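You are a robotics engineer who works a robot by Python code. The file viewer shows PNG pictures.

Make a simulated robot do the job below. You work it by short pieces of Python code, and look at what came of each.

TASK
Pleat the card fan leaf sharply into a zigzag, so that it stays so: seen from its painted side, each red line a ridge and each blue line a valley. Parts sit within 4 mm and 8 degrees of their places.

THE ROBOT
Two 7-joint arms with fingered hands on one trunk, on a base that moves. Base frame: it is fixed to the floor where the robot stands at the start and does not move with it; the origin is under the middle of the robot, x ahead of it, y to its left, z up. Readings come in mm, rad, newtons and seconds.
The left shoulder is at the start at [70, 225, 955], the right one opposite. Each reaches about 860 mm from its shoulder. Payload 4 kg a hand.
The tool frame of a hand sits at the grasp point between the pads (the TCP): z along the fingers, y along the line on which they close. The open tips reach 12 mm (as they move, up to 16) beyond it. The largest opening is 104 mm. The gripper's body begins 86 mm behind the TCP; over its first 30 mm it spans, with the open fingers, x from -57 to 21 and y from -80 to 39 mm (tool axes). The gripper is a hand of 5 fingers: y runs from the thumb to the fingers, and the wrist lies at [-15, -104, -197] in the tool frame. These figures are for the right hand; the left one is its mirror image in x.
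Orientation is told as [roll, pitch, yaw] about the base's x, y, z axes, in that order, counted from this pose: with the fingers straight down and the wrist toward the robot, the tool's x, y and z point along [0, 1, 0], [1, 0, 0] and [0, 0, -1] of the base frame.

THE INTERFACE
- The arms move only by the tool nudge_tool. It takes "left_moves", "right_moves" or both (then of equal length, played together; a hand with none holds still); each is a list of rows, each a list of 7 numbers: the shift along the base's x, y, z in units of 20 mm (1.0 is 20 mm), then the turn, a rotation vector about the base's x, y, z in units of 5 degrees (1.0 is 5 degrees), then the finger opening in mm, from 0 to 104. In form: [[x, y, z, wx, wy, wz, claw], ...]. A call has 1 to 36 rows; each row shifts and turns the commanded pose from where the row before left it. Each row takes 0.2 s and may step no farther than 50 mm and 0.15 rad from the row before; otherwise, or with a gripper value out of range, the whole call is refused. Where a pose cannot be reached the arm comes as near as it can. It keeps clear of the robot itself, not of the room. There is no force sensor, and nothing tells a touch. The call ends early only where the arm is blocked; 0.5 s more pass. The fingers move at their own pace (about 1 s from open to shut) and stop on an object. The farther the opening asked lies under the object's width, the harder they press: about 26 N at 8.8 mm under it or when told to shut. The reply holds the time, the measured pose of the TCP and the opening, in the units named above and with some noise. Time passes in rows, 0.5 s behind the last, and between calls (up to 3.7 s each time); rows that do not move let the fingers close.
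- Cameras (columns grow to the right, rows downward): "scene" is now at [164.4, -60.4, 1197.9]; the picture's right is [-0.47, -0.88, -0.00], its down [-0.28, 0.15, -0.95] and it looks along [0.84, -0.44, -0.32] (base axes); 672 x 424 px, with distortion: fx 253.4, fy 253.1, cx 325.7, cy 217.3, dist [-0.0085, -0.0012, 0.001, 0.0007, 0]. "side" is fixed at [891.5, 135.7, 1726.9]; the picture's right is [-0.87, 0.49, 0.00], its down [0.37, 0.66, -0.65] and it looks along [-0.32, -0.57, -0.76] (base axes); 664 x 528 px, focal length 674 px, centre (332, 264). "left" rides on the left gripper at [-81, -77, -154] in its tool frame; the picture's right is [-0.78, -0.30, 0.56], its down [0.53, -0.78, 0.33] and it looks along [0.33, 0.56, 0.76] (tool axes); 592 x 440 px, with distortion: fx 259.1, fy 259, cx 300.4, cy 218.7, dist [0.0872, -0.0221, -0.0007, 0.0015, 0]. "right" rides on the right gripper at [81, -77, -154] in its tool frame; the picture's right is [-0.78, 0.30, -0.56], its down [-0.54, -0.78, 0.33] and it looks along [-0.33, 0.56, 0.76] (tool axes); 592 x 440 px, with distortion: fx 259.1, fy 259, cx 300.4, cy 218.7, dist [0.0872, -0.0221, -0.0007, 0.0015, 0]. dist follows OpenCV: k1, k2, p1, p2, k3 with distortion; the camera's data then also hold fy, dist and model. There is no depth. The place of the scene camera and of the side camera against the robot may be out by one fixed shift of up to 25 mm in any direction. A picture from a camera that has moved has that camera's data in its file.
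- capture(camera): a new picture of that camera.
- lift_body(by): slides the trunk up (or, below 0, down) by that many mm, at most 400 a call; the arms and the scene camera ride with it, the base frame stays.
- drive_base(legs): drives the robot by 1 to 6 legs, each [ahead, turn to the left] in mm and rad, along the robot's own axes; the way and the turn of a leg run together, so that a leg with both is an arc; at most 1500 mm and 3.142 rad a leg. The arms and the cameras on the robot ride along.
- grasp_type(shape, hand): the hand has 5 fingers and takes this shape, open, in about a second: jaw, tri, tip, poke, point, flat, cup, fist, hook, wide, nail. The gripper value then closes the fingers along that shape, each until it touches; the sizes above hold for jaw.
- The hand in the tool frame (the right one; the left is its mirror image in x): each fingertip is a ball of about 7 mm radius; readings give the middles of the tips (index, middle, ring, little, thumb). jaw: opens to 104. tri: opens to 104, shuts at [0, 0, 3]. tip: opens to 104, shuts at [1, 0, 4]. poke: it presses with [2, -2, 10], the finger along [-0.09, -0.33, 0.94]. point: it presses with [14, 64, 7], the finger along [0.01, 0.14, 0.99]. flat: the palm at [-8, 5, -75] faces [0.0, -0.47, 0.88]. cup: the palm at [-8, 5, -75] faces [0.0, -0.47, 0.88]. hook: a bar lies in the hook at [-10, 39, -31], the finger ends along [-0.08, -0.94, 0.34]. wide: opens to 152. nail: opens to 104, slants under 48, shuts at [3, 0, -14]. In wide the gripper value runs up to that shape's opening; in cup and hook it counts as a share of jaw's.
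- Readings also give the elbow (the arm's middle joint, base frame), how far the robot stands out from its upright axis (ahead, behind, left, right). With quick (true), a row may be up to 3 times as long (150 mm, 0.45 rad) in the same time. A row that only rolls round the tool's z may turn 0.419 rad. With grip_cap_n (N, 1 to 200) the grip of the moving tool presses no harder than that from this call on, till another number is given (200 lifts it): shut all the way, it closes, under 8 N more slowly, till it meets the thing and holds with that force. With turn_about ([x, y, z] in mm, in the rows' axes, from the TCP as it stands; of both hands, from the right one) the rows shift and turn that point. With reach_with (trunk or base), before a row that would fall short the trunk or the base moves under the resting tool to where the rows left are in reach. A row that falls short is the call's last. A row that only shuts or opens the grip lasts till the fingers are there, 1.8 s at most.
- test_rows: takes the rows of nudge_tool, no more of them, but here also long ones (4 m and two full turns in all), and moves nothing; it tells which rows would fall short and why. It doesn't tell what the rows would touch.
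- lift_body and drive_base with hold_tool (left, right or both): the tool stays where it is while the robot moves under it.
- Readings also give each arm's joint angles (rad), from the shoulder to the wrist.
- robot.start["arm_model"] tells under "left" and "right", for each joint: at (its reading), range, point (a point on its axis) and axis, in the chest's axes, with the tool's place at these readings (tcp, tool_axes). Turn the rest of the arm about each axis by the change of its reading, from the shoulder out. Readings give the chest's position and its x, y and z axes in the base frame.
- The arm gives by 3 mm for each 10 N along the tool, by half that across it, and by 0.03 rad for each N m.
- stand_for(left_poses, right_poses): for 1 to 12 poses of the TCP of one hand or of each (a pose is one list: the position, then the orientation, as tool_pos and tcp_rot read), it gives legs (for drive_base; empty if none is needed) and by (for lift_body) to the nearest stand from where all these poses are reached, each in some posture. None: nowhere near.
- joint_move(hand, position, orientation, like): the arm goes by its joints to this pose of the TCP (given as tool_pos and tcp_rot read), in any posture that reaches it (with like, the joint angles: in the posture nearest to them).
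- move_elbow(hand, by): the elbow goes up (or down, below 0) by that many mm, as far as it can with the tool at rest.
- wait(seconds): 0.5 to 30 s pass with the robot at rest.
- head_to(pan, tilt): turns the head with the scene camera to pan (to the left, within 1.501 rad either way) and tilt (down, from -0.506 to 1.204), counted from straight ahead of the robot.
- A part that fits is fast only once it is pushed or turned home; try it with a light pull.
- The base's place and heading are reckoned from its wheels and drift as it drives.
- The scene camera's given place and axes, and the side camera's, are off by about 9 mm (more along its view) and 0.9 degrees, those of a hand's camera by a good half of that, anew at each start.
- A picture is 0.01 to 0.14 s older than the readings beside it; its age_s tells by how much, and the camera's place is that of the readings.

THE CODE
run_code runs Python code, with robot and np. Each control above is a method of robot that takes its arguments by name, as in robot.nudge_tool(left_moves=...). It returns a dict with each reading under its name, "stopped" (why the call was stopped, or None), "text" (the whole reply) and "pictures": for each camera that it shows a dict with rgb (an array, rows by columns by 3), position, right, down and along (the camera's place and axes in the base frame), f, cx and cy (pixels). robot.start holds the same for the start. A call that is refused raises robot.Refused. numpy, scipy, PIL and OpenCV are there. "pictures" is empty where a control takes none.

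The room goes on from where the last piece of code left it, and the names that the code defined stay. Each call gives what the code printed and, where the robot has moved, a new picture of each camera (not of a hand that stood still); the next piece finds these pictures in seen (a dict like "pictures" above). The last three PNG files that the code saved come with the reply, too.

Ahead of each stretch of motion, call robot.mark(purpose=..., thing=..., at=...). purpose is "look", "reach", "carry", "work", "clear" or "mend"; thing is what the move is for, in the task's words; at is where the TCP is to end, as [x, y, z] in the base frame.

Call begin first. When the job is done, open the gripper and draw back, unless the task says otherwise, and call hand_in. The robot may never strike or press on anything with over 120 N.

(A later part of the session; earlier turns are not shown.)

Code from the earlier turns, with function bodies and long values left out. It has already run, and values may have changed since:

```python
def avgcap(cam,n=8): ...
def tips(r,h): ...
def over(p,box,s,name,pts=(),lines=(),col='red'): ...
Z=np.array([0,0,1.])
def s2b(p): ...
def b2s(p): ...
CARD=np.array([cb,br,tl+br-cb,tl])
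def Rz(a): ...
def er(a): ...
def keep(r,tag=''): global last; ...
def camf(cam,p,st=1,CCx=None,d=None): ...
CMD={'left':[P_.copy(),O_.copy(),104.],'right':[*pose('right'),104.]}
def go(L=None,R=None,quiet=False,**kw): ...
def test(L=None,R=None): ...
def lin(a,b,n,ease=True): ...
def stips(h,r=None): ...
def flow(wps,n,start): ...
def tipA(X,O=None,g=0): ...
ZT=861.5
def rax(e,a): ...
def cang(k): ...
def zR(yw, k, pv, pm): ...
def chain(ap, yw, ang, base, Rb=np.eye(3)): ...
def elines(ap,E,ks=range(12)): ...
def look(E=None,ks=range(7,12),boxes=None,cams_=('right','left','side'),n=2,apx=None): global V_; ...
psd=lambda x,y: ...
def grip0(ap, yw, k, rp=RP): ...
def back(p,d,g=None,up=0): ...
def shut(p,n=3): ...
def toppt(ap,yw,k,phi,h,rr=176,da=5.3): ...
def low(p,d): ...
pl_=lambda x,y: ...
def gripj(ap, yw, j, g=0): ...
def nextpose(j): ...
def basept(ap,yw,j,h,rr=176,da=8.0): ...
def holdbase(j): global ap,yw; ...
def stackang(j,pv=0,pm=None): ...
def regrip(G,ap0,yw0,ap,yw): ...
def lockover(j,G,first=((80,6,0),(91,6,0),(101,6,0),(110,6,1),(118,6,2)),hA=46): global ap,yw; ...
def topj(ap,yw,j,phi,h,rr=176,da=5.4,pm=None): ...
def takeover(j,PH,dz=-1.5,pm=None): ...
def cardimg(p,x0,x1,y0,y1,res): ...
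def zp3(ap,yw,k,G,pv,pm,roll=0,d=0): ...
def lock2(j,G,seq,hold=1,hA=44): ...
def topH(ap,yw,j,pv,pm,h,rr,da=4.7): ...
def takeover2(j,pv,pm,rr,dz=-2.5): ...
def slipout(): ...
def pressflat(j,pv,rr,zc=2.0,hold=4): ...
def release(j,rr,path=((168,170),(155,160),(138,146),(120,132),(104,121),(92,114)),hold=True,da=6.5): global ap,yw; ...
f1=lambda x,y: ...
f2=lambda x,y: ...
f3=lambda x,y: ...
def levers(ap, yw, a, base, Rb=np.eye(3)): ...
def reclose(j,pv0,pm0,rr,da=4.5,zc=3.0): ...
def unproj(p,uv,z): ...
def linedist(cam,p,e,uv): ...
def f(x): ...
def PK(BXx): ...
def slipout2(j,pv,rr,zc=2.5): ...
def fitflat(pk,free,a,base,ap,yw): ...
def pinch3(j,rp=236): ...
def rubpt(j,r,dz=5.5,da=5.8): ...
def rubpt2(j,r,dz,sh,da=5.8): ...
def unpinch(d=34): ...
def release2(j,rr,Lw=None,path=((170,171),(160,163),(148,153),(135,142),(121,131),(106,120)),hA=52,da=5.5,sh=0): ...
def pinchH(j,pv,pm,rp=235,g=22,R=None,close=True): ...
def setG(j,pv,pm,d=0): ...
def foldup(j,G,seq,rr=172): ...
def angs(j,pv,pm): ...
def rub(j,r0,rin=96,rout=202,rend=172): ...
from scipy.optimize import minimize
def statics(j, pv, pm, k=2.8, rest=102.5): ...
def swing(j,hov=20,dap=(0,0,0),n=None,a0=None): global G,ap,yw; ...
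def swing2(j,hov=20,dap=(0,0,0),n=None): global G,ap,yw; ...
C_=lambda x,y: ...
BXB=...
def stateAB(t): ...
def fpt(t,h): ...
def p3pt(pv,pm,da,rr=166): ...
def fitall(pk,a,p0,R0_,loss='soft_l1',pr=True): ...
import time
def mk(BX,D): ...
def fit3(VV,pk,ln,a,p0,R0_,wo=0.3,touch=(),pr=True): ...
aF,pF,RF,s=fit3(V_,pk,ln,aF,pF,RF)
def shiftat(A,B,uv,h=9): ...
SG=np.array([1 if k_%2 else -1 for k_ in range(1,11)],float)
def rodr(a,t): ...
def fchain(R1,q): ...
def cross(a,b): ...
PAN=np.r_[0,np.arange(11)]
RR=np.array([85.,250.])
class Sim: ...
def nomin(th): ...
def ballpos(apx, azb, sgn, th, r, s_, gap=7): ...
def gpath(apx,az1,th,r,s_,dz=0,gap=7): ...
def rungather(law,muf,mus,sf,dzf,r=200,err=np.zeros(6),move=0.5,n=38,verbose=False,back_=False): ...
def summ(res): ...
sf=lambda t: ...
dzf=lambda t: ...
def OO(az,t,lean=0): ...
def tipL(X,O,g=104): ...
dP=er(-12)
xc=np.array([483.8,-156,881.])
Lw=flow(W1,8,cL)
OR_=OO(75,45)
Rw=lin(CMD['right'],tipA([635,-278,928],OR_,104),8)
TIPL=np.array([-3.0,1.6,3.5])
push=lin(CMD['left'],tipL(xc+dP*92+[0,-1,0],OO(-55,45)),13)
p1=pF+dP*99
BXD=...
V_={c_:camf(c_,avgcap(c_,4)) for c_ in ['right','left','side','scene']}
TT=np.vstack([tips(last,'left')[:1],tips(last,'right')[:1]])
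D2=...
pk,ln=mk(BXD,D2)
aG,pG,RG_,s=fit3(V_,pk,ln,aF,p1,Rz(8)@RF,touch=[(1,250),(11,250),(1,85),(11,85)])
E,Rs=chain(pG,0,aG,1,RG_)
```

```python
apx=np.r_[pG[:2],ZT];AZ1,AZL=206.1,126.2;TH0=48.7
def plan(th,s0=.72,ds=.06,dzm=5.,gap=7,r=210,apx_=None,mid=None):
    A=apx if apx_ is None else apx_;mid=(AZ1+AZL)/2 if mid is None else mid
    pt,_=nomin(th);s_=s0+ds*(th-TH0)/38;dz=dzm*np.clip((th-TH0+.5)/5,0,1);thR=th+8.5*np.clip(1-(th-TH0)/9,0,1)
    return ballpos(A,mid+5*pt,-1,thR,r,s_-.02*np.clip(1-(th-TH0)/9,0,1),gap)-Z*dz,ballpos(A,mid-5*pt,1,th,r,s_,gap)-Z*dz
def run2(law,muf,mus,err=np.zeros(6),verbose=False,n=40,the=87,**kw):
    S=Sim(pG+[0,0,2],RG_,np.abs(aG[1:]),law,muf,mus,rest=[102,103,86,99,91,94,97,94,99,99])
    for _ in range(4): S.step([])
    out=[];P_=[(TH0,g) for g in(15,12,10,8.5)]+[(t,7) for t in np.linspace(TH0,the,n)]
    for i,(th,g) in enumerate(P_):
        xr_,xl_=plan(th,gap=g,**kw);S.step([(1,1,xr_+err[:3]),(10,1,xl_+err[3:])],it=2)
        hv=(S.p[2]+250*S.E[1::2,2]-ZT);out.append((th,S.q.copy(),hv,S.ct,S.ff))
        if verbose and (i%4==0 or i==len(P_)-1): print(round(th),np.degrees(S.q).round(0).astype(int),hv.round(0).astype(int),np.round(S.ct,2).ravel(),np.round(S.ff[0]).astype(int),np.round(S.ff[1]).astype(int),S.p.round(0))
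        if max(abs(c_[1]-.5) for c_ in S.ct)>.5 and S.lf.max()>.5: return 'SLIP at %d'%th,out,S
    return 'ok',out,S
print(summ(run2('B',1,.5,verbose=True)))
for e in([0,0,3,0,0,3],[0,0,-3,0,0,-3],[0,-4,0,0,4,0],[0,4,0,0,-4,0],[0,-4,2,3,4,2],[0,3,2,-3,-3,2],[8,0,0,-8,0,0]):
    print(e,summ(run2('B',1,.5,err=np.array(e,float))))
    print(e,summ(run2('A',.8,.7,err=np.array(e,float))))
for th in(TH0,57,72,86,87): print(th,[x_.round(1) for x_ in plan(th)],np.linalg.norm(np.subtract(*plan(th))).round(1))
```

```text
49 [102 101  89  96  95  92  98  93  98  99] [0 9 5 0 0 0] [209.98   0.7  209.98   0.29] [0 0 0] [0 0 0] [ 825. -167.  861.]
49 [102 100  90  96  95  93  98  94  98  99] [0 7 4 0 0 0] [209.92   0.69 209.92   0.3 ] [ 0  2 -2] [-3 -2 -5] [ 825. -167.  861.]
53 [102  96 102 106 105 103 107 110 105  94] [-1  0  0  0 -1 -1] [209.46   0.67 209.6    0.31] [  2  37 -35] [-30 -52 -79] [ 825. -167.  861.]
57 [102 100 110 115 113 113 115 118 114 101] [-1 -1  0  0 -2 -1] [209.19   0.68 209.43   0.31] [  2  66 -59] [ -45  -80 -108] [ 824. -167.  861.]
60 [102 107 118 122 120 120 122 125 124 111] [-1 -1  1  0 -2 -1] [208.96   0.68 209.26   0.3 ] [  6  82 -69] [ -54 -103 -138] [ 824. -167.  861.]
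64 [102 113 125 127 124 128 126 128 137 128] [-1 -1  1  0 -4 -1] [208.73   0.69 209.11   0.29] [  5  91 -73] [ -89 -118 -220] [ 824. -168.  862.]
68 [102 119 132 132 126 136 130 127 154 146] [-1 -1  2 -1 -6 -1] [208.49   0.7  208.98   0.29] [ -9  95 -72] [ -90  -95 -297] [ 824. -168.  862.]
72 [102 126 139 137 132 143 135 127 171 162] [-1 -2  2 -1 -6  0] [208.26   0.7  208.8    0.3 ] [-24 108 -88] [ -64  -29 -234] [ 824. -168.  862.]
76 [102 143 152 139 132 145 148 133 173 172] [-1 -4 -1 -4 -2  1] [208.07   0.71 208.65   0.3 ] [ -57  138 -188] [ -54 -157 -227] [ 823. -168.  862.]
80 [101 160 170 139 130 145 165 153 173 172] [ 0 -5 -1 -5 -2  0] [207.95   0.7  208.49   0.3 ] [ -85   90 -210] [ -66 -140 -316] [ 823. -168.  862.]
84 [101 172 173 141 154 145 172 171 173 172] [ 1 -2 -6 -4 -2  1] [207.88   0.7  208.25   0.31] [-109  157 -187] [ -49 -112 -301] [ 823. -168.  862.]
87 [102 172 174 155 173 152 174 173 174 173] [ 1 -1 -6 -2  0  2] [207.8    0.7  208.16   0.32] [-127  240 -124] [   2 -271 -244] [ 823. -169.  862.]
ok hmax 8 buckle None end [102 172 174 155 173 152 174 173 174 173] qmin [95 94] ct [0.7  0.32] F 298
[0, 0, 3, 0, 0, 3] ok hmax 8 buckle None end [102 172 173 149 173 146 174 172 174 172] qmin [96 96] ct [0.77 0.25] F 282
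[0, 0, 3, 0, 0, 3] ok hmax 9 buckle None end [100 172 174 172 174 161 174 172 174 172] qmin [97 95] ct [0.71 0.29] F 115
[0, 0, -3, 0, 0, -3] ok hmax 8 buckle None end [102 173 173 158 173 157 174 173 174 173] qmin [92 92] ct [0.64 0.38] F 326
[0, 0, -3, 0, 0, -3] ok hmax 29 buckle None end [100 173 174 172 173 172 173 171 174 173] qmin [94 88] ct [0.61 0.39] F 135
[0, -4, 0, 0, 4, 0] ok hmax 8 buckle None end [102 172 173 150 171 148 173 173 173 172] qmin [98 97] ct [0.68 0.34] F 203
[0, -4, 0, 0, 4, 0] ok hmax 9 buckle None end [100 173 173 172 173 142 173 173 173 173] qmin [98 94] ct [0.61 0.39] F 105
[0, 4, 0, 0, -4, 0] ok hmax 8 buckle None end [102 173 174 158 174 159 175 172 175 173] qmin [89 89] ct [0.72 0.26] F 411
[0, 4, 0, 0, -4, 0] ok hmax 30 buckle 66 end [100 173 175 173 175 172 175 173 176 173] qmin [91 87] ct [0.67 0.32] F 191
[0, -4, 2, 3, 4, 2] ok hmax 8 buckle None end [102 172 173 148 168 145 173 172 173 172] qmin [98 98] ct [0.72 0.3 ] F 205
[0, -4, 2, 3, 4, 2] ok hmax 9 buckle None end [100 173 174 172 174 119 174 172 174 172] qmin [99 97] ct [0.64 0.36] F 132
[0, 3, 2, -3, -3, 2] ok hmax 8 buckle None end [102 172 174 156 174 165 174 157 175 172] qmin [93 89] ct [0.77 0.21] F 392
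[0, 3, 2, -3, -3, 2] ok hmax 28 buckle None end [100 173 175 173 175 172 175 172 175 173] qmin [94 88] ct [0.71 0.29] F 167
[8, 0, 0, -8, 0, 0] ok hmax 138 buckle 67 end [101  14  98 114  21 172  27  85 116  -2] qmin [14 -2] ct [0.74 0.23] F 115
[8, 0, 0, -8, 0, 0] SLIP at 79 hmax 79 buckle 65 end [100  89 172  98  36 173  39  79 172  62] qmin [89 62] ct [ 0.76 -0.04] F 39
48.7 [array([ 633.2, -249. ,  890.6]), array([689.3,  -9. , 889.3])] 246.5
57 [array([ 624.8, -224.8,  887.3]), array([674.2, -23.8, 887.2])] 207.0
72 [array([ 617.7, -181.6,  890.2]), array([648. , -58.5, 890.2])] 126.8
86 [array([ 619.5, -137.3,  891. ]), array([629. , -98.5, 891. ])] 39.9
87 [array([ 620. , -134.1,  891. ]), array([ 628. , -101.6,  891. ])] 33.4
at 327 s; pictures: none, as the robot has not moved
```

```python
def hub(e,K,Fm):
    n=np.sqrt((e**2).sum(-1))+1e-12;l=Fm/K;U=np.where(n<l,.5*K*n*n,Fm*(n-.5*l));g=np.where(n<l,K,Fm/n);return U,g[...,None]*e
class Sim2(Sim):
    def step(s,X,it=3):
        if not hasattr(s,'es'): s.es=np.zeros((12,2,2));s.ef=np.zeros((6,3));s.Ks=200.;s.Kf=getattr(s,'KF',90.)
        E0,Rs0=fchain(s.R,s.q);P0=s.p+RR[None,:,None]*E0[:,None];p0,R0_,q0=s.p,s.R,s.q;fg=[]
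        for i,(pn,sd,x) in enumerate(X):
            xo=s.X[i][2] if i<len(s.X) else x;n0=sd*Rs0[pn][:,2];c=xo-n0*np.dot(n0,xo-p0);fg.append((pn,sd,x,n0,Rs0[pn].T@(c-p0),c+(x-xo)))
        info={}
        def en(x):
            p=p0+x[:3];w=x[3:6]/200;t=np.linalg.norm(w);W=np.array([[0,-w[2],w[1]],[w[2],0,-w[0]],[-w[1],w[0],0]])
            R=(rodr(w/t,t) if t>1e-12 else np.eye(3))@R0_;q=q0+x[6:]/60;E,Rs=fchain(R,q)
            D=RR[None,:,None]*E[:,None];Pp=p+D;pen=np.maximum(ZT-Pp[...,2],0)
            Uf,gf=hub(s.es+(Pp-P0)[...,:2],200.,s.mus*s.lam);U=.5*s.Ks*(pen**2).sum()+Uf.sum()
            Gp=np.concatenate([gf,-s.Ks*pen[...,None]],-1)
            F=np.zeros((11,3));M=np.zeros((11,3));np.add.at(F,PAN,Gp.sum(1));np.add.at(M,PAN,cross(D,Gp).sum(1))
            cm=181*(E[:-1]+E[1:])/2;U+=(cm[:,2]+p[2]-ZT).sum();F[:,2]+=1;M[:,0]+=cm[:,1];M[:,1]-=cm[:,0]
            lf=np.zeros(6);ff=[];ef=np.zeros((6,3))
            for i,(pn,sd,xc,n0,m,cb) in enumerate(fg):
                n=sd*Rs[pn][:,2];g=max(7-np.dot(n,xc-p),0);U+=.5*s.Kf*g*g;G_=s.Kf*g*n;F[pn]+=G_;M[pn]+=cross(xc-p,G_);lf[i]=s.Kf*g
                d=Rs[pn]@m;v=s.ef[i]+p+d-cb;v=v-n0*np.dot(n0,v);u_,G2=hub(v,s.Kf,s.muf*s.lf[i]);U+=u_;F[pn]+=G2;M[pn]+=cross(d,G2);ff.append(-(G_+G2));ef[i]=G2/s.Kf
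            ov=np.maximum(q-3.0,0);dq=q-q0;dn=np.sqrt(dq**2+5e-4**2)
            U+=.5*s.k*((q-s.r)**2).sum()+.5*100*s.k*(ov**2).sum()+s.f*dn.sum()
            Mc=np.cumsum(M[::-1],0)[::-1];gq=s.k*(q-s.r)+100*s.k*ov+s.f*dq/dn-SG*(E[1:11]*Mc[1:]).sum(1)
            J=np.eye(3)+W/2+W@W/6;U+=.5*0.002*(x@x)
            info.update(p=p,R=R,q=q,lam=s.Ks*pen,lf=lf,ff=ff,E=E,Rs=Rs,es=gf/200.,ef=ef)
            return U,np.r_[F.sum(0),J.T@Mc[0]/200,gq/60]+0.002*x
        x=getattr(s,'dx',np.zeros(16))*0.8
        for _ in range(it):
            x=minimize(en,x,jac=True,method='BFGS',options={'maxiter':300,'gtol':5e-3}).x;en(x)
            s.lam=.5*s.lam+.5*info['lam'];s.lf=.5*s.lf+.5*info['lf']
        s.dx=x;s.p,s.R,s.q=info['p'],info['R'],info['q'];s.X=X;s.E=info['E'];s.Rs=info['Rs'];s.ff=info['ff'];s.es=info['es'];s.ef=info['ef']
        if s.law=='B': s.r=np.clip(s.r,.75*s.q-np.radians(25.7),.5*s.q+np.radians(51.3))
        s.ct=[]
        for pn,sd,xc in X:
            m=s.Rs[pn].T@(xc-s.p);s.ct.append((np.hypot(m[0],m[1]),(cang(pn)-np.degrees(np.arctan2(m[1],m[0])))/12))
def plan(th,s0=.72,dzs=(4,3,0,-2),gap=7,r=210,dr=0,apx_=None,mid=None):
    A=apx if apx_ is None else apx_;mid=(AZ1+AZL)/2 if mid is None else mid
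    pt,_=nomin(th);s_=s0+.10*(th-TH0)/38;dz=np.interp(th,[TH0-.5,53.5,66,77,86],[0,*dzs]);k_=np.clip(1-(th-TH0)/9,0,1);r=r+dr*(th-TH0)/38
    return ballpos(A,mid+5*pt,-1,th+8.5*k_,r,s_-.02*k_,gap)-Z*dz,ballpos(A,mid-5*pt,1,th,r,s_,gap)-Z*dz
def run2(law,muf,mus,err=np.zeros(6),verbose=False,n=40,the=87.5,**kw):
    S=Sim2(pG+[0,0,2],RG_,np.abs(aG[1:]),law,muf,mus,rest=[102,103,86,99,91,94,97,94,99,99])
    for _ in range(4): S.step([])
    out=[];P_=[(TH0,g) for g in(15,12,10,8.5)]+[(t,7) for t in np.linspace(TH0,the,n)]
    for i,(th,g) in enumerate(P_):
        xr_,xl_=plan(th,gap=g,**kw);S.step([(1,1,xr_+err[:3]),(10,1,xl_+err[3:])],it=3)
        hv=(S.p[2]+250*S.E[1::2,2]-ZT);out.append((th,S.q.copy(),hv,S.ct,S.ff))
        if verbose and (i%4==0 or i==len(P_)-1): print(round(th),np.degrees(S.q).round(0).astype(int),hv.round(0).astype(int),np.round(S.ct,2).ravel(),np.round(S.ff[0]).astype(int),np.round(S.ff[1]).astype(int),S.p.round(0))
        if max(abs(c_[1]-.5) for c_ in S.ct)>.5 and S.lf.max()>.5: return 'SLIP at %d'%th,out,S
    return 'ok',out,S
t0=time.time();print(summ(run2('B',1,.5,verbose=True,s0=.68)));print(time.time()-t0)
import os;print(os.cpu_count())
```

```text
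49 [102 101  89  96  95  92  98  93  98  99] [0 9 5 0 0 0] [210.     0.66 209.98   0.33] [0 0 0] [0 0 0] [ 825. -167.  861.]
49 [101 100  91  96  95  93  98  94  98  99] [0 7 4 0 0 0] [209.95   0.65 209.94   0.34] [ 0  1 -3] [-3 -2 -7] [ 825. -167.  861.]
53 [102  99 104 106 105 103 107 110 104  95] [0 0 0 0 0 0] [209.44   0.63 209.45   0.35] [  2  35 -29] [-35 -55 -89] [ 824. -167.  861.]
57 [102 105 111 115 114 112 116 119 112 103] [0 0 0 0 0 0] [209.07   0.64 209.18   0.34] [  2  68 -60] [ -51  -85 -121] [ 824. -167.  861.]
61 [102 115 119 121 121 118 122 125 122 116] [0 0 0 0 0 0] [208.79   0.65 208.94   0.34] [  6  78 -58] [ -60 -106 -150] [ 824. -167.  861.]
65 [102 124 126 126 126 125 126 126 135 139] [ 0  0  0  0 -1  0] [208.6    0.67 208.84   0.34] [  5  76 -42] [ -82 -119 -218] [ 824. -167.  861.]
69 [101 131 133 130 132 133 130 126 150 161] [ 1  0  0  0 -1  1] [208.48   0.68 208.82   0.34] [ -3  68 -13] [ -65  -74 -180] [ 823. -167.  862.]
73 [102 137 142 134 137 139 134 126 172 162] [4 0 0 0 0 7] [208.11   0.67 208.72   0.36] [  4  77 -23] [-59 -73 -87] [ 823. -168.  862.]
77 [101 148 158 137 139 140 150 156 172 154] [7 0 0 0 0 7] [207.91   0.66 208.41   0.34] [ -4  86 -51] [-51 -86 -60] [ 822. -168.  862.]
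81 [102 148 172 147 145 140 167 168 172 157] [11  0  0  0  2 10] [207.77   0.65 208.21   0.35] [ -9  92 -39] [-51 -79 -78] [ 822. -168.  862.]
85 [102 157 172 159 172 160 172 163 172 158] [12  3  0  0  3 11] [207.56   0.66 207.88   0.34] [ -8 110 -47] [ -46 -113  -46] [ 822. -168.  862.]
88 [102 172 174 172 174 172 174 172 174 172] [7 7 6 6 7 7] [207.1    0.72 207.58   0.28] [ 60 253   4] [ -60 -252    5] [ 820. -170.  858.]
ok hmax 11 buckle None end [102 172 174 172 174 172 174 172 174 172] qmin [98 94] ct [0.72 0.28] F 260
4.973789691925049
2
at 327 s; pictures: none, as the robot has not moved
```

```python
rng=np.random.default_rng(1);CASES=[('AB'[i%2],rng.choice([.7,1,1.4]),rng.choice([.35,.6,.9]),rng.normal(0,1,6)*[2.5,2.5,1.5,2.5,2.5,1.5]) for i in range(10)]
t0=time.time()
for law,mf,ms,e in CASES: print(law,mf,ms,e.round(0),summ(run2(law,mf,ms,err=e,s0=.68,n=32)))
print(time.time()-t0)
```

```text
A 1.0 0.6 [ 2.  1. -2.  2.  1. -1.] ok hmax 14 buckle None end [ 99 173 175 173 175 173 175 173 175 173] qmin [94 94] ct [0.69 0.31] F 143
B 0.7 0.6 [ 1.  1.  0.  1. -2. -0.] ok hmax 15 buckle None end [102 172 174 172 174 172 174 172 174 172] qmin [96 96] ct [0.73 0.3 ] F 311
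A 0.7 0.35 [ 1.  0. -0. -2. -1.  0.] ok hmax 30 buckle 69 end [ 99 171 175 172 175 172 175 172 175 168] qmin [93 87] ct [0.83 0.17] F 140
B 0.7 0.35 [ 3.  3. -4. -5. -0. -1.] ok hmax 9 buckle None end [101 173 174 173 175 173 175 172 175 172] qmin [88 86] ct [0.68 0.27] F 358
A 1.4 0.35 [ 1.  5. -2. -1.  5.  1.] ok hmax 32 buckle 66 end [ 99 172 175 172 175 172 175 172 175 172] qmin [83 90] ct [0.78 0.24] F 157
B 1.0 0.35 [-1. -4.  0.  0. -3. -1.] ok hmax 12 buckle None end [102 172 173 172 174 172 174 172 174 172] qmin [100  89] ct [0.71 0.25] F 236
A 1.4 0.35 [-2. -0.  0.  0. -1.  1.] ok hmax 25 buckle None end [ 99 172 175 172 175 172 175 172 175 172] qmin [95 91] ct [0.74 0.22] F 138
B 0.7 0.9 [ 1. -2.  1. -1.  2. -2.] ok hmax 17 buckle None end [102 172 174 172 174 158 174 172 174 172] qmin [97 99] ct [0.74 0.3 ] F 240
A 1.4 0.9 [-0. -3. -0.  0.  1. -1.] ok hmax 19 buckle None end [ 99 172 174 172 174 172 174 172 174 172] qmin [101  97] ct [0.72 0.3 ] F 103
B 1.0 0.9 [ 0. -1.  0.  2. -4.  0.] ok hmax 19 buckle None end [102 172 174 172 174 172 174 172 174 172] qmin [98 98] ct [0.7  0.28] F 322
43.3231143951416
at 327 s; pictures: none, as the robot has not moved
```

```python
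t0=time.time()
for law,mf,ms,e in CASES: print(law,mf,ms,e.round(0),summ(run2(law,mf,ms,err=e,s0=.73,dzs=(3,3,1,-1),n=32)))
for e in([8,0,0,-8,0,0],[-8,0,0,8,0,0],[0,0,3.5,0,0,3.5]):
    print(e,summ(run2('B',1,.5,err=np.array(e,float),s0=.68,n=32)));print(e,summ(run2('B',1,.5,err=np.array(e,float),s0=.73,dzs=(3,3,1,-1),n=32)))
print(time.time()-t0)
```

```text
A 1.0 0.6 [ 2.  1. -2.  2.  1. -1.] ok hmax 14 buckle None end [ 99 172 175 172 175 172 175 172 175 172] qmin [98 98] ct [0.73 0.27] F 137
B 0.7 0.6 [ 1.  1.  0.  1. -2. -0.] ok hmax 15 buckle None end [102 172 174 172 174 172 174 172 174 172] qmin [98 99] ct [0.77 0.23] F 303
A 0.7 0.35 [ 1.  0. -0. -2. -1.  0.] ok hmax 25 buckle None end [ 99 167 175 171 175 172 175 171 175 168] qmin [96 92] ct [0.83 0.16] F 142
B 0.7 0.35 [ 3.  3. -4. -5. -0. -1.] ok hmax 8 buckle None end [102 172 175 172 175 172 175 172 175 172] qmin [95 91] ct [0.73 0.24] F 350
A 1.4 0.35 [ 1.  5. -2. -1.  5.  1.] ok hmax 27 buckle None end [ 99 172 176 172 176 172 175 161 175 172] qmin [90 97] ct [0.81 0.2 ] F 186
B 1.0 0.35 [-1. -4.  0.  0. -3. -1.] ok hmax 12 buckle None end [102 172 174 171 174 160 174 172 174 172] qmin [101  93] ct [0.77 0.21] F 266
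A 1.4 0.35 [-2. -0.  0.  0. -1.  1.] ok hmax 15 buckle None end [ 99 172 175 172 175 172 175 171 175 170] qmin [101  96] ct [0.79 0.18] F 134
B 0.7 0.9 [ 1. -2.  1. -1.  2. -2.] ok hmax 19 buckle None end [102 172 174 159 175 120 175 170 174 172] qmin [98 99] ct [0.78 0.24] F 299
A 1.4 0.9 [-0. -3. -0.  0.  1. -1.] ok hmax 19 buckle None end [ 99 172 175 162 177 105 176 164 175 172] qmin [102  98] ct [0.76 0.27] F 199
B 1.0 0.9 [ 0. -1.  0.  2. -4.  0.] ok hmax 19 buckle None end [102 172 174 172 174 172 174 172 174 172] qmin [100  98] ct [0.74 0.28] F 325
[8, 0, 0, -8, 0, 0] ok hmax 13 buckle None end [102 172 174 172 174 172 174 172 174 172] qmin [100  79] ct [0.73 0.22] F 312
[8, 0, 0, -8, 0, 0] ok hmax 12 buckle None end [102 172 174 166 175 161 175 172 175 172] qmin [101  83] ct [0.8  0.19] F 336
[-8, 0, 0, 8, 0, 0] ok hmax 13 buckle None end [102 172 173 171 173 160 173 168 173 172] qmin [90 98] ct [0.74 0.29] F 225
[-8, 0, 0, 8, 0, 0] ok hmax 13 buckle None end [102 171 174 165 174 151 174 165 174 172] qmin [95 99] ct [0.77 0.25] F 242
[0, 0, 3.5, 0, 0, 3.5] ok hmax 15 buckle None end [102 172 174 172 174 157 174 169 174 172] qmin [100  99] ct [0.79 0.21] F 298
[0, 0, 3.5, 0, 0, 3.5] ok hmax 16 buckle None end [102 169 175 156 175 147 175 157 175 172] qmin [100  99] ct [0.83 0.19] F 313
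65.64025473594666
at 327 s; pictures: none, as the robot has not moved
```

```python
KW=dict(s0=.69,dzs=(3.5,3,0,-2))
def OLt(th): 
    t=np.clip((th-TH0)/(80-TH0),0,1);return OO(-50-20*t,38+7*t)
xr0,xl0=plan(TH0,gap=11,**KW);xr1,xl1=plan(TH0,gap=21,**KW)
cL=CMD['left'];x0=cL[0]+cL[1]@TIPL
Lw=flow([tipL(x0-dP*13+Z*5,cL[1]),tipL(x0+[-12,18,38],OO(-54,43)),tipL([625,-62,930],OO(-52,40)),tipL(xl1+[-8,-6,22],OLt(TH0)),tipL(xl1+Z*2,OLt(TH0)),tipL(xl0,OLt(TH0))],14,cL)
n=len(Lw);Rw=flow([tipA(xr1+Z*8,OR_,104),tipA(xr0,OR_,104)],7,CMD['right']);Rw=[CMD['right']]*(n-7)+Rw
print(np.array([w[0]+w[1]@TIPL for w in Lw]).round(0))
G_=[plan(t,**KW) for t in np.linspace(TH0,87.5,12)]
test(L=Lw+[tipL(g[1],OLt(t)) for g,t in zip(G_,np.linspace(TH0,87.5,12))],R=Rw+[tipA(g[0],OR_,104) for g in G_])
```

```text
[[ 561. -174.  886.]
 [ 561. -168.  901.]
 [ 562. -160.  918.]
 [ 566. -146.  923.]
 [ 578. -125.  926.]
 [ 594. -101.  928.]
 [ 612.  -78.  930.]
 [ 628.  -59.  930.]
 [ 647.  -41.  929.]
 [ 668.  -25.  926.]
 [ 684.  -13.  922.]
 [ 694.   -6.  915.]
 [ 698.   -2.  900.]
 [ 692.   -7.  891.]]
every row is in reach
left fingertips at the last pose, as now bent (base frame): [[614.0, -165.0, 898.0], [616.0, -125.0, 930.0], [629.0, -113.0, 934.0], [639.0, -103.0, 937.0], [602.0, -133.0, 926.0]]
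right fingertips at the last pose, as now bent (base frame): [[603.0, -194.0, 899.0], [599.0, -234.0, 931.0], [611.0, -247.0, 935.0], [621.0, -256.0, 938.0], [587.0, -224.0, 928.0]]
at 327 s; pictures: scene, side
```

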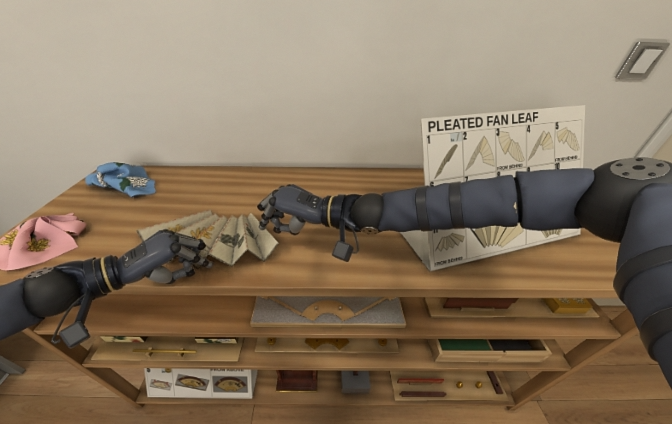

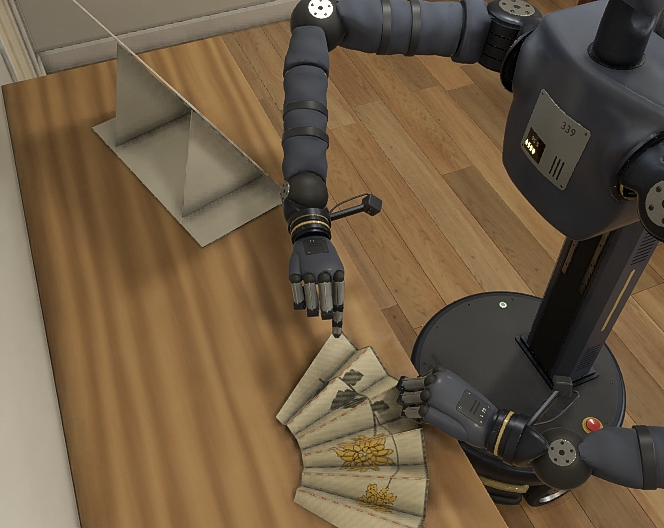

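```python
robot.mark(purpose="reach",thing="end faces of the pleated fan leaf",at=s2b(Lw[-1][0]).round(0).tolist())
go(L=Lw,R=Rw)
def ctc(p,Rs):
    for h,pn in(('right',2),('left',11)):
        X=stips(h)[0];m=Rs[pn].T@(X-p);fr=(cang(pn-1)-np.degrees(np.arctan2(m[1],m[0])))/12
        print(h,X.round(1),'r %.0f s %.2f gap %.1f'%(np.hypot(m[0],m[1]),fr if pn==2 else 1-fr,m[2]))
ctc(pG,Rs)
BXE={'side':((250,290,470,528),4.5),'scene':((100,195,300,290),7),'right':((90,100,400,400),3.6),'left':((120,130,520,440),3.2)}
def look2(E,p,cs=('left','right','scene'),n=3,ks=range(12)):
    global V_
    V_={c_:camf(c_,avgcap(c_,n)) for c_ in ['right','left','side','scene']};TT=np.vstack([tips(last,'left')[:1],tips(last,'right')[:1]])
    for c_,nm in zip(cs,'abc'): over(V_[c_],*BXE[c_],nm+'.png',TT,elines(p,E,ks) if E is not None else ())
look2(E,pG)
```

```text
left P [ 6.924e+02 -2.000e-01  8.927e+02] lag [-0.   1.8 -0.2] rot [-0.3 -0.3 -0. ] w 0.2 q [0.723, 1.166, -0.642, 1.213, -0.634, 0.988, 1.749]
   tips [[-3.1, 1.6, 3.5], [9.0, -2.9, -45.9], [24.8, -7.3, -55.6], [37.0, -8.4, -62.1], [-6.4, -3.6, -41.1]]
right P [ 634.9 -252.8  893.4] lag [-0.9  2.4 -0.5] rot [ 0.1 -0.   0.1] w 0.0 q [1.604, 0.326, -2.0, 1.546, 1.222, 0.298, 0.361]
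   tips [[2.5, -0.4, 3.2], [-8.9, -4.0, -46.4], [-24.0, -7.1, -54.7], [-37.3, -8.5, -61.3], [6.0, -3.3, -41.2]]
["left joints allow a turn about the tool's z of: [5.061, -0.698]", "right joints allow a turn about the tool's z of: [0.0, -2.793]"]
right [ 632.9 -250.2  890.9] r 211 s 0.72 gap 7.4
left [692.2  -4.8 890.9] r 211 s 0.66 gap 12.3
at 331 s; pictures: scene, right, left, side, a.png, b.png, c.png
```

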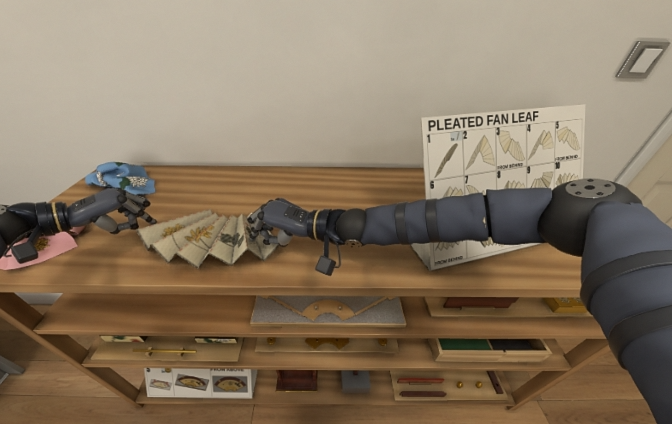

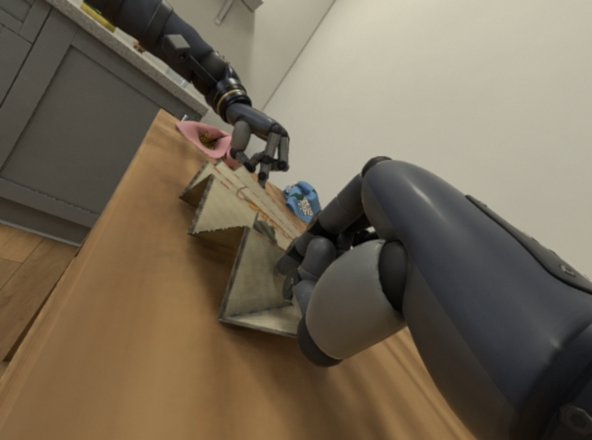

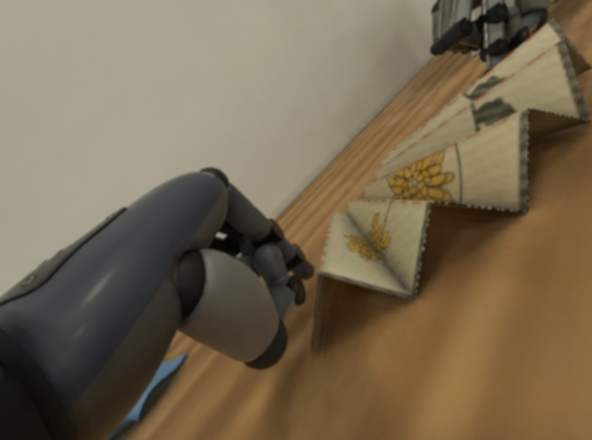

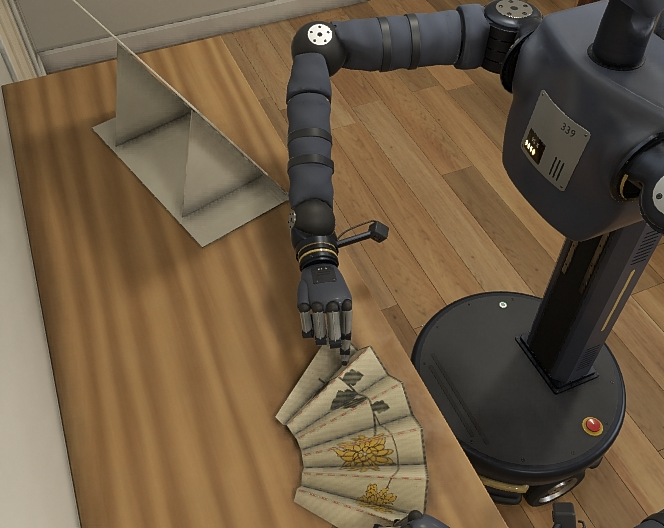

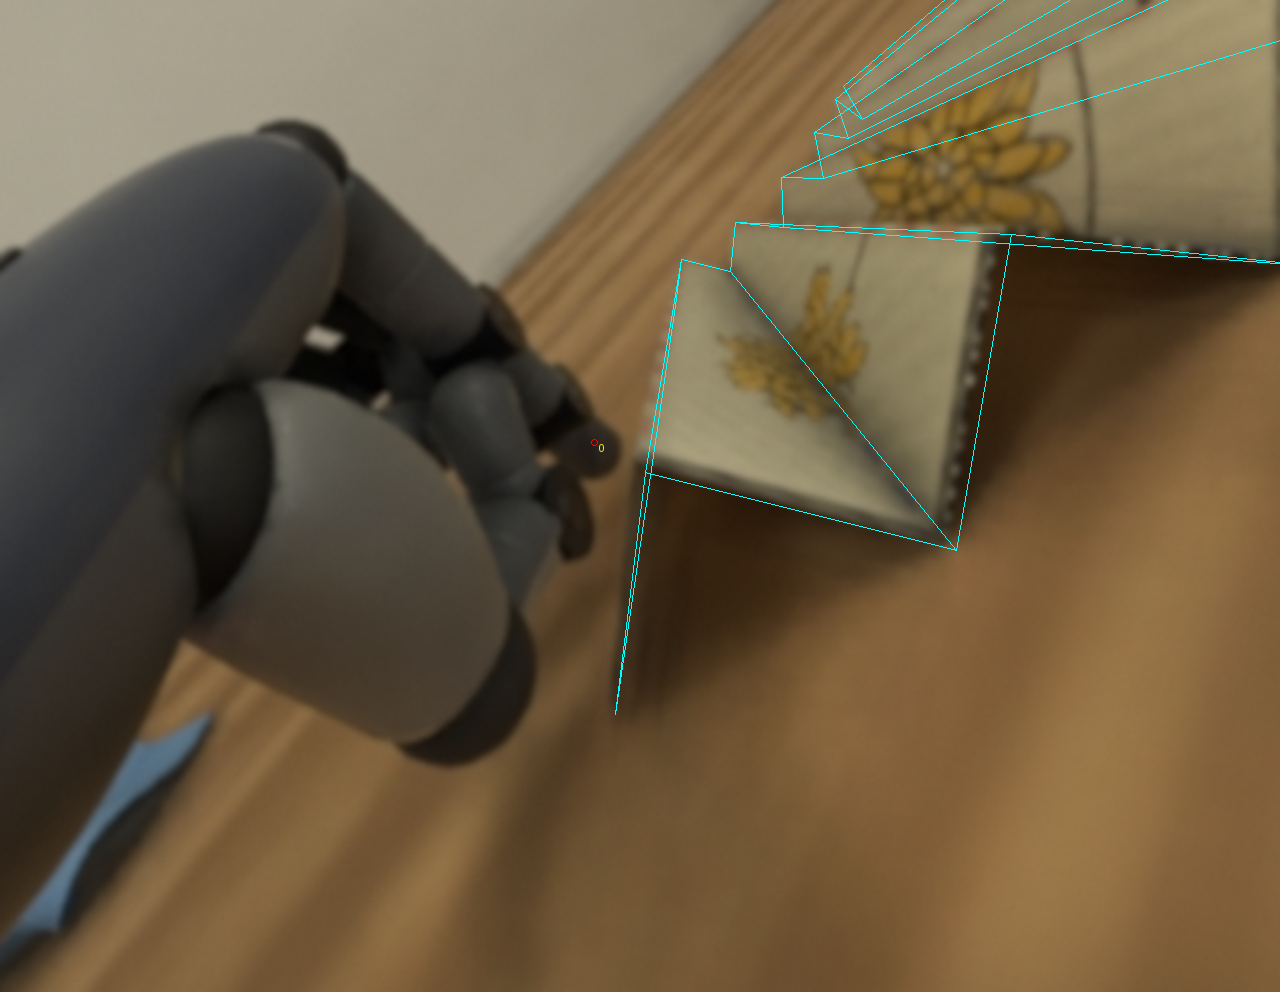

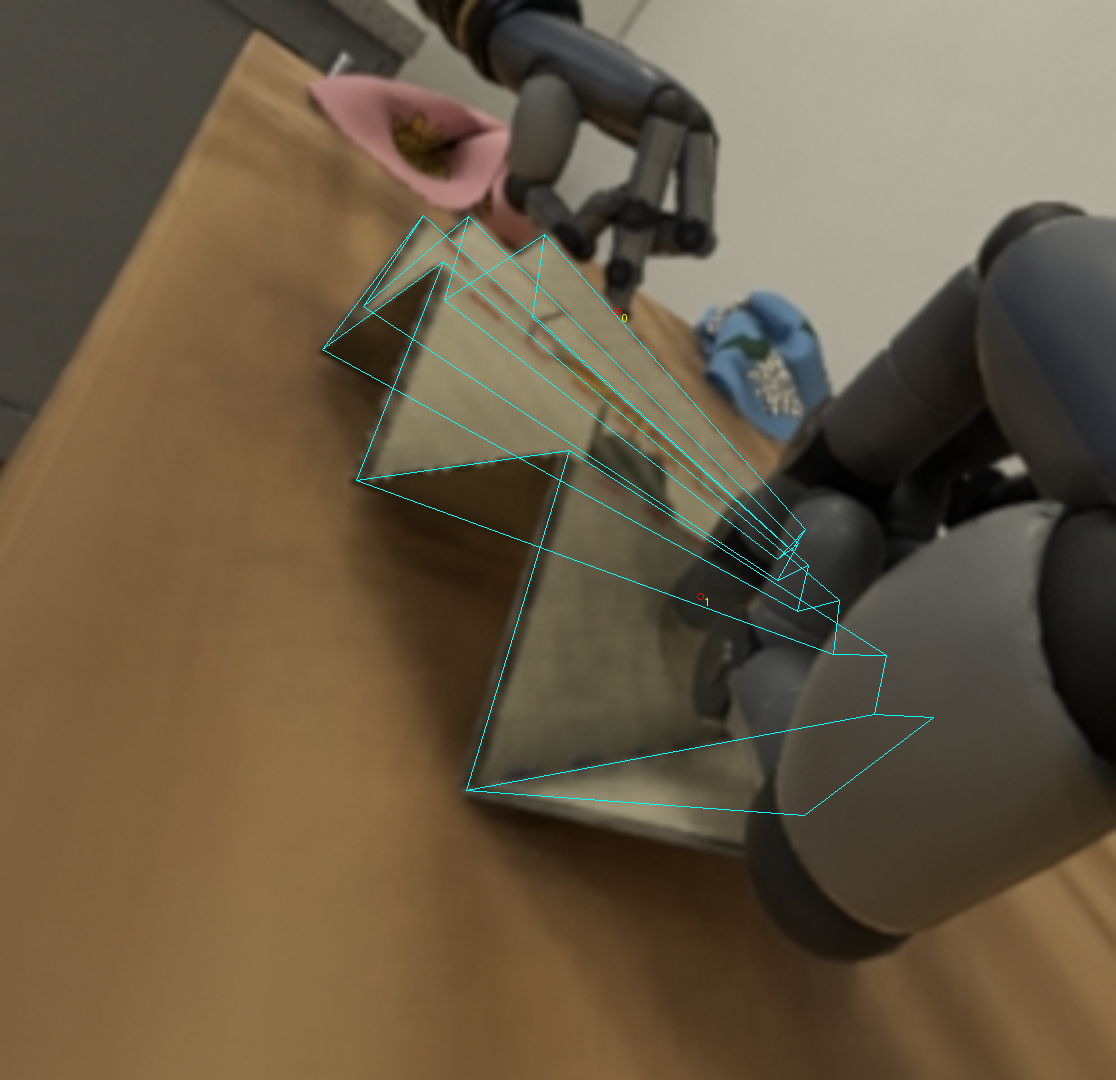

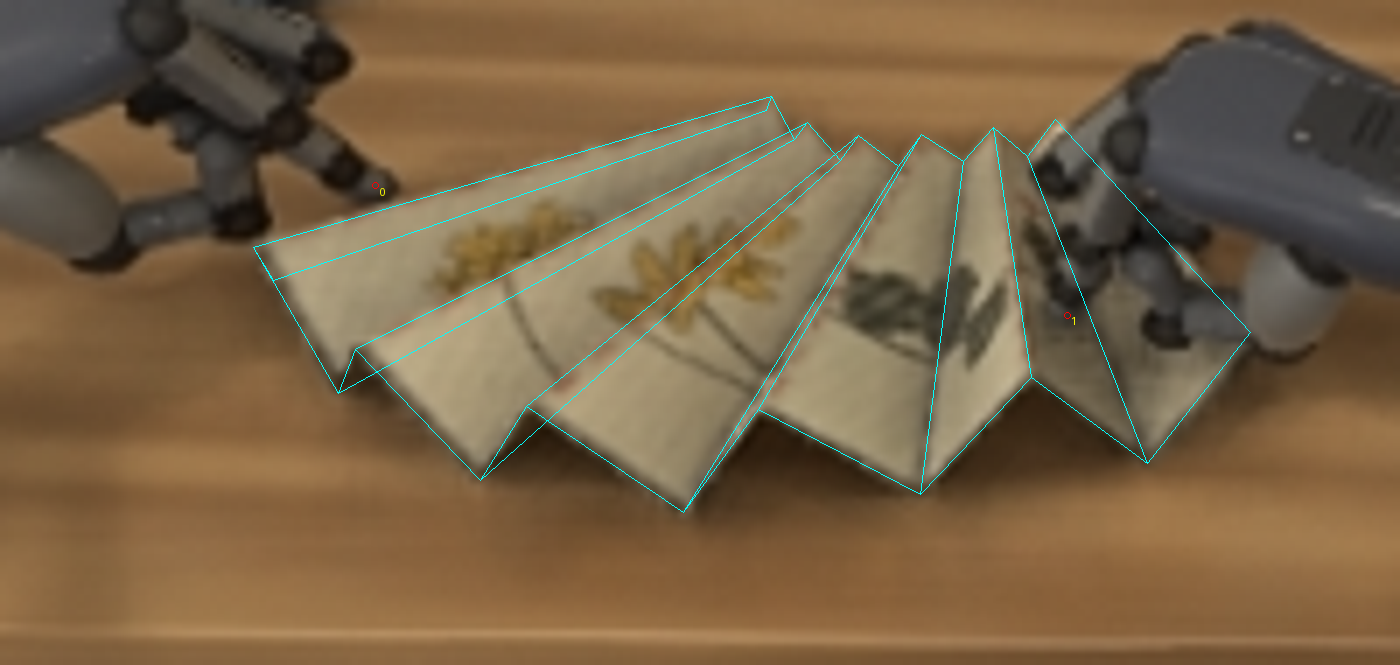

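```python
TT=tips(last,'right')
over(V_['side'],(260,280,400,440),7,'a.png',TT,elines(pG,E,range(4)))
over(V_['scene'],(230,190,320,275),11,'b.png',TT,elines(pG,E,range(4)))
a_=aG.copy();ls_=[]
for q in(102,92,82,72):
    a_[1]=q;R1=Rs[2]@rax(er(cang(1)),q);E_,_=chain(pG,0,a_,1,R1);ls_+=list(elines(pG,E_,range(2)));print(q,(pG+250*E_[0]).round(0))
over(V_['right'],(200,240,350,380),7,'c.png',TT,ls_)
print(stips('right').round(0))
```

```text
102 [ 622. -309.  895.]
92 [ 624. -314.  888.]
82 [ 626. -318.  880.]
72 [ 627. -320.  871.]
[[ 633. -250.  891.]
 [ 634. -290.  923.]
 [ 647. -301.  927.]
 [ 658. -310.  931.]
 [ 621. -282.  920.]]
at 331 s; pictures: a.png, b.png, c.png
```

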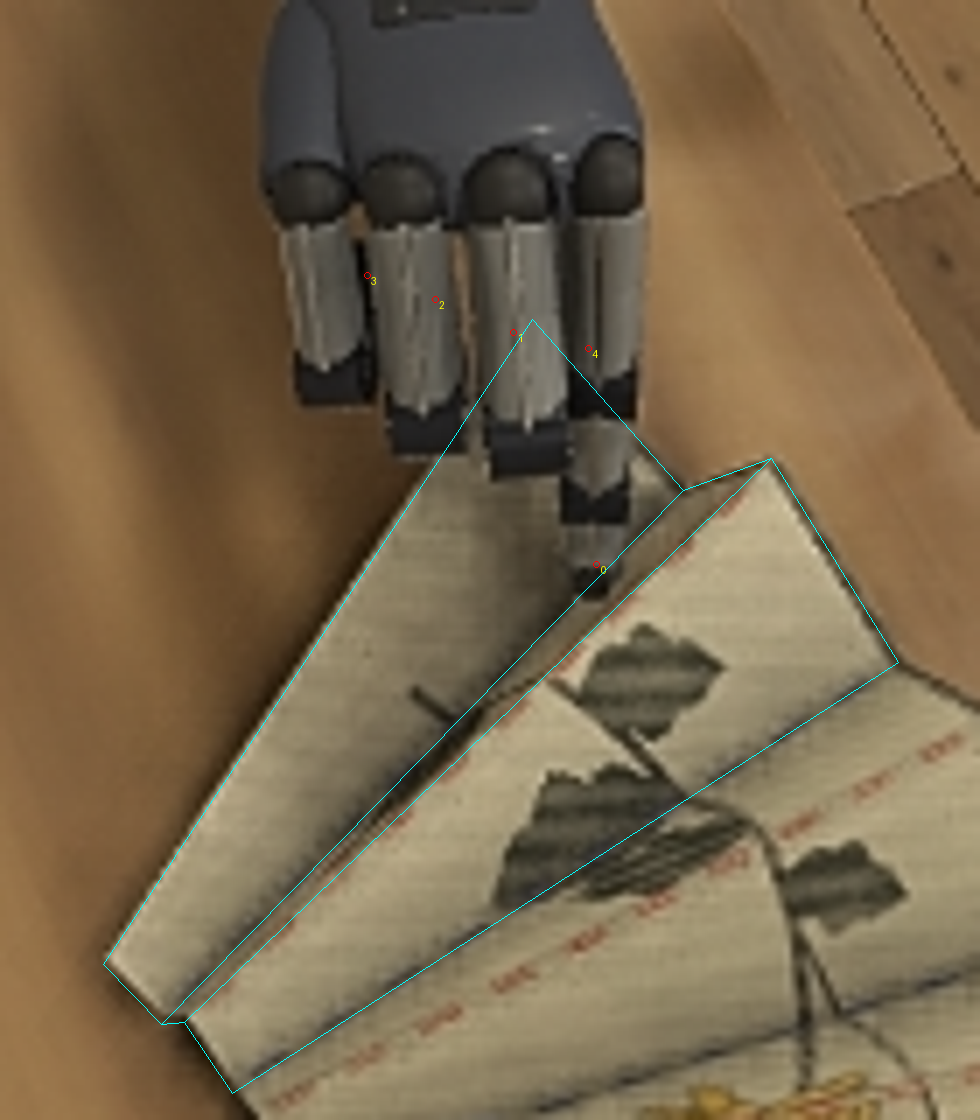

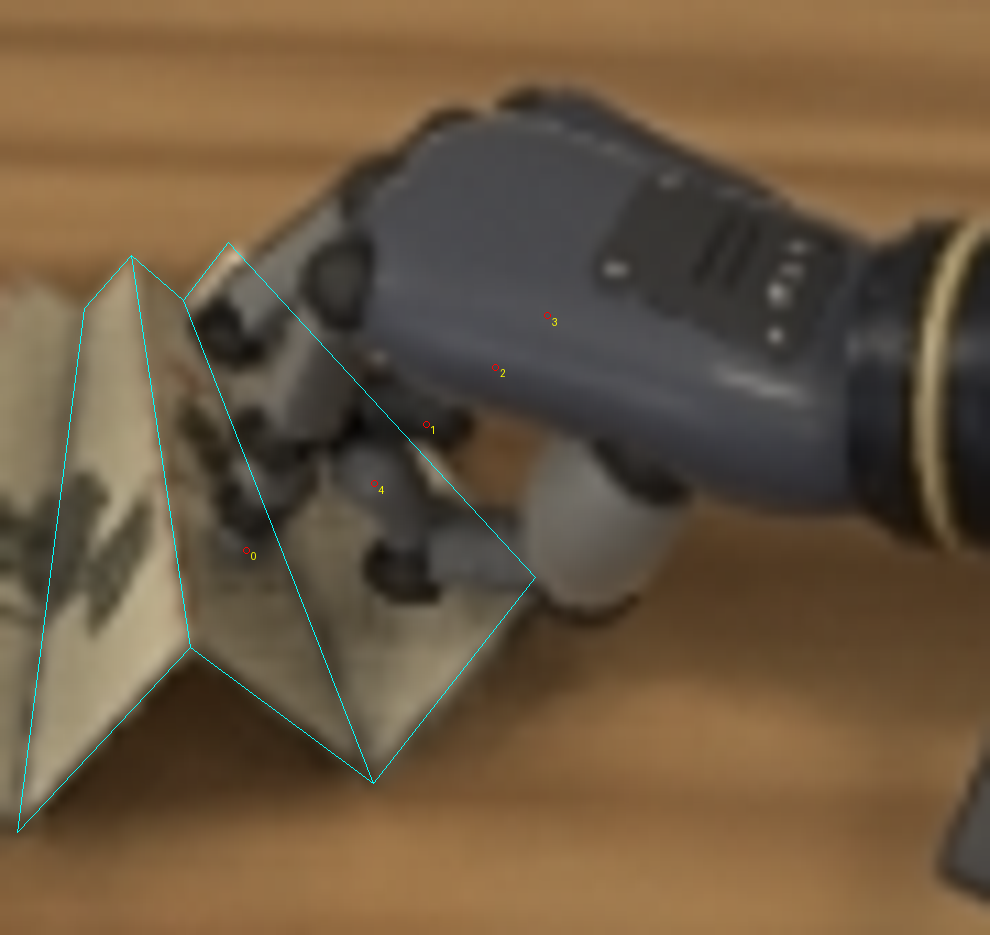

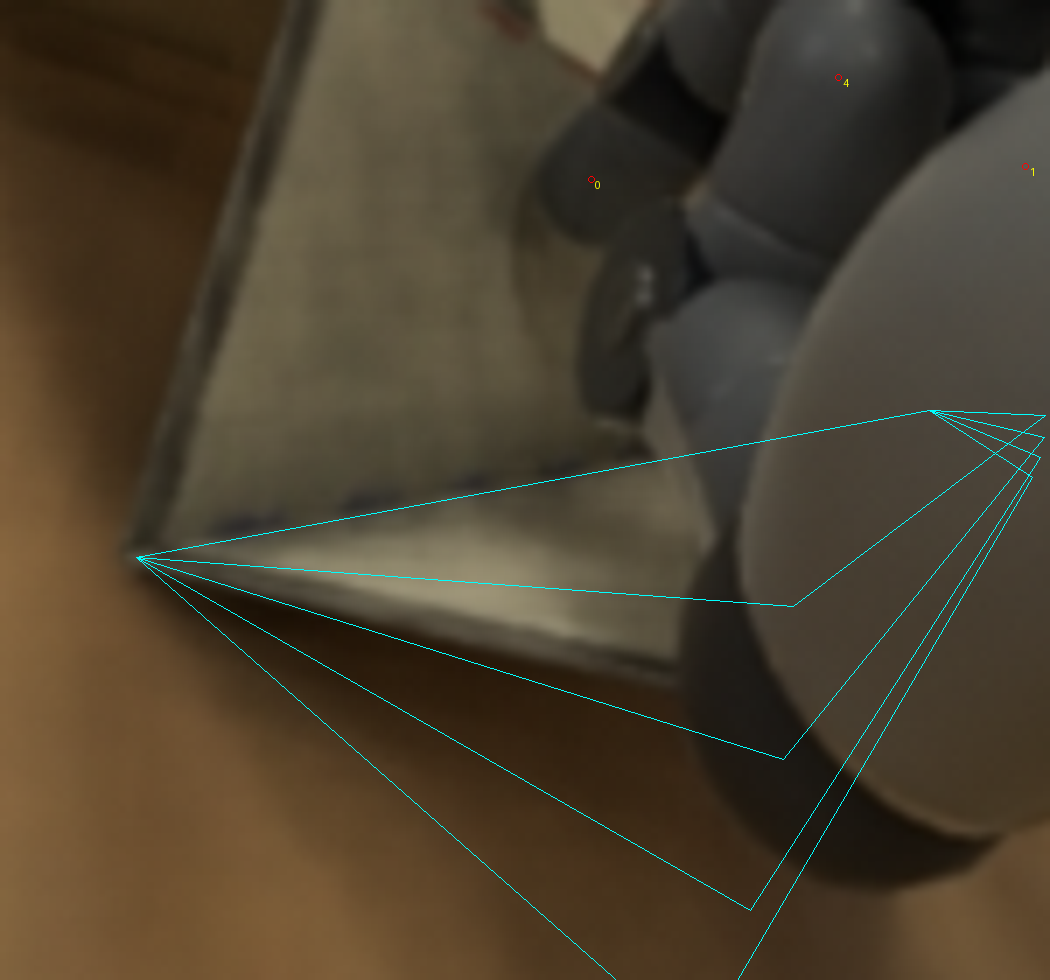

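```python
def ORt(th): return OO(75,np.interp(th,[TH0,57,65,72,80],[32,32,35.5,40,45]))
def rowsG(ths,eR=(0,0,0),eL=(0,0,0),**kw):
    G_=[plan(t,**dict(KW,**kw)) for t in ths]
    return [tipL(g[1]+eL,OLt(t)) for g,t in zip(G_,ths)],[tipA(g[0]+eR,ORt(t),104) for g,t in zip(G_,ths)]
eR=np.array([0.5,-2,0.]);eL=np.array([0,-1.,0.])
xr,xl=plan(TH0,gap=9,**KW);xr2,xl2=plan(TH0,gap=7.5,**KW)
Lw,Rw=rowsG([50,51.6,53.4,55.4,57.4,59.4,61],eR,eL)
Lw=[tipL(xl+eL,OLt(TH0)),tipL(xl2+eL,OLt(TH0))]+Lw;Rw=[tipA(xr+eR+Z*.5,OO(75,38),104),tipA(xr2+eR,OO(75,32),104)]+Rw
robot.mark(purpose="work",thing="pleats of the fan leaf, gathered to sharpen them",at=s2b(Lw[-1][0]).round(0).tolist())
go(L=Lw,R=Rw)
def nomE(th,A=None,mid=None):
    A=apx if A is None else A;mid=(AZ1+AZL)/2 if mid is None else mid;pt,el=nomin(th)
    E=np.array([np.cos(np.radians(el*(k_%2==0)))*er(mid+(6-k_)*pt)+Z*np.sin(np.radians(el*(k_%2==0))) for k_ in range(12)]);return E
BXE['left']=((200,60,592,400),3);BXE['right']=((100,100,380,380),3.8)
look2(nomE(61),apx,ks=range(1,12))
```

```text
left P [668.4 -27.4 890.7] lag [ 0.6  0.7 -0.3] rot [-0.2 -0.1  0.2] w 0.2 q [0.665, 1.159, -0.614, 1.244, -0.562, 1.079, 1.663]
   tips [[-1.1, 1.1, 3.1], [9.0, -2.9, -45.9], [24.8, -7.3, -55.6], [37.0, -8.4, -62.1], [-6.4, -3.6, -41.1]]
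right P [ 623.2 -219.1  893. ] lag [-0.4 -1.   1.1] rot [-0.1 -0.2  0. ] w 0.0 q [1.707, 0.188, -2.026, 1.517, 1.161, 0.098, 0.557]
   tips [[3.2, -2.3, 1.7], [-8.9, -4.0, -46.4], [-24.0, -7.1, -54.7], [-37.3, -8.5, -61.3], [5.9, -4.2, -40.6]]
["left joints allow a turn about the tool's z of: [5.061, -0.873]", "right joints allow a turn about the tool's z of: [0.0, -1.571]"]
at 333 s; pictures: scene, right, left, side, a.png, b.png, c.png
```

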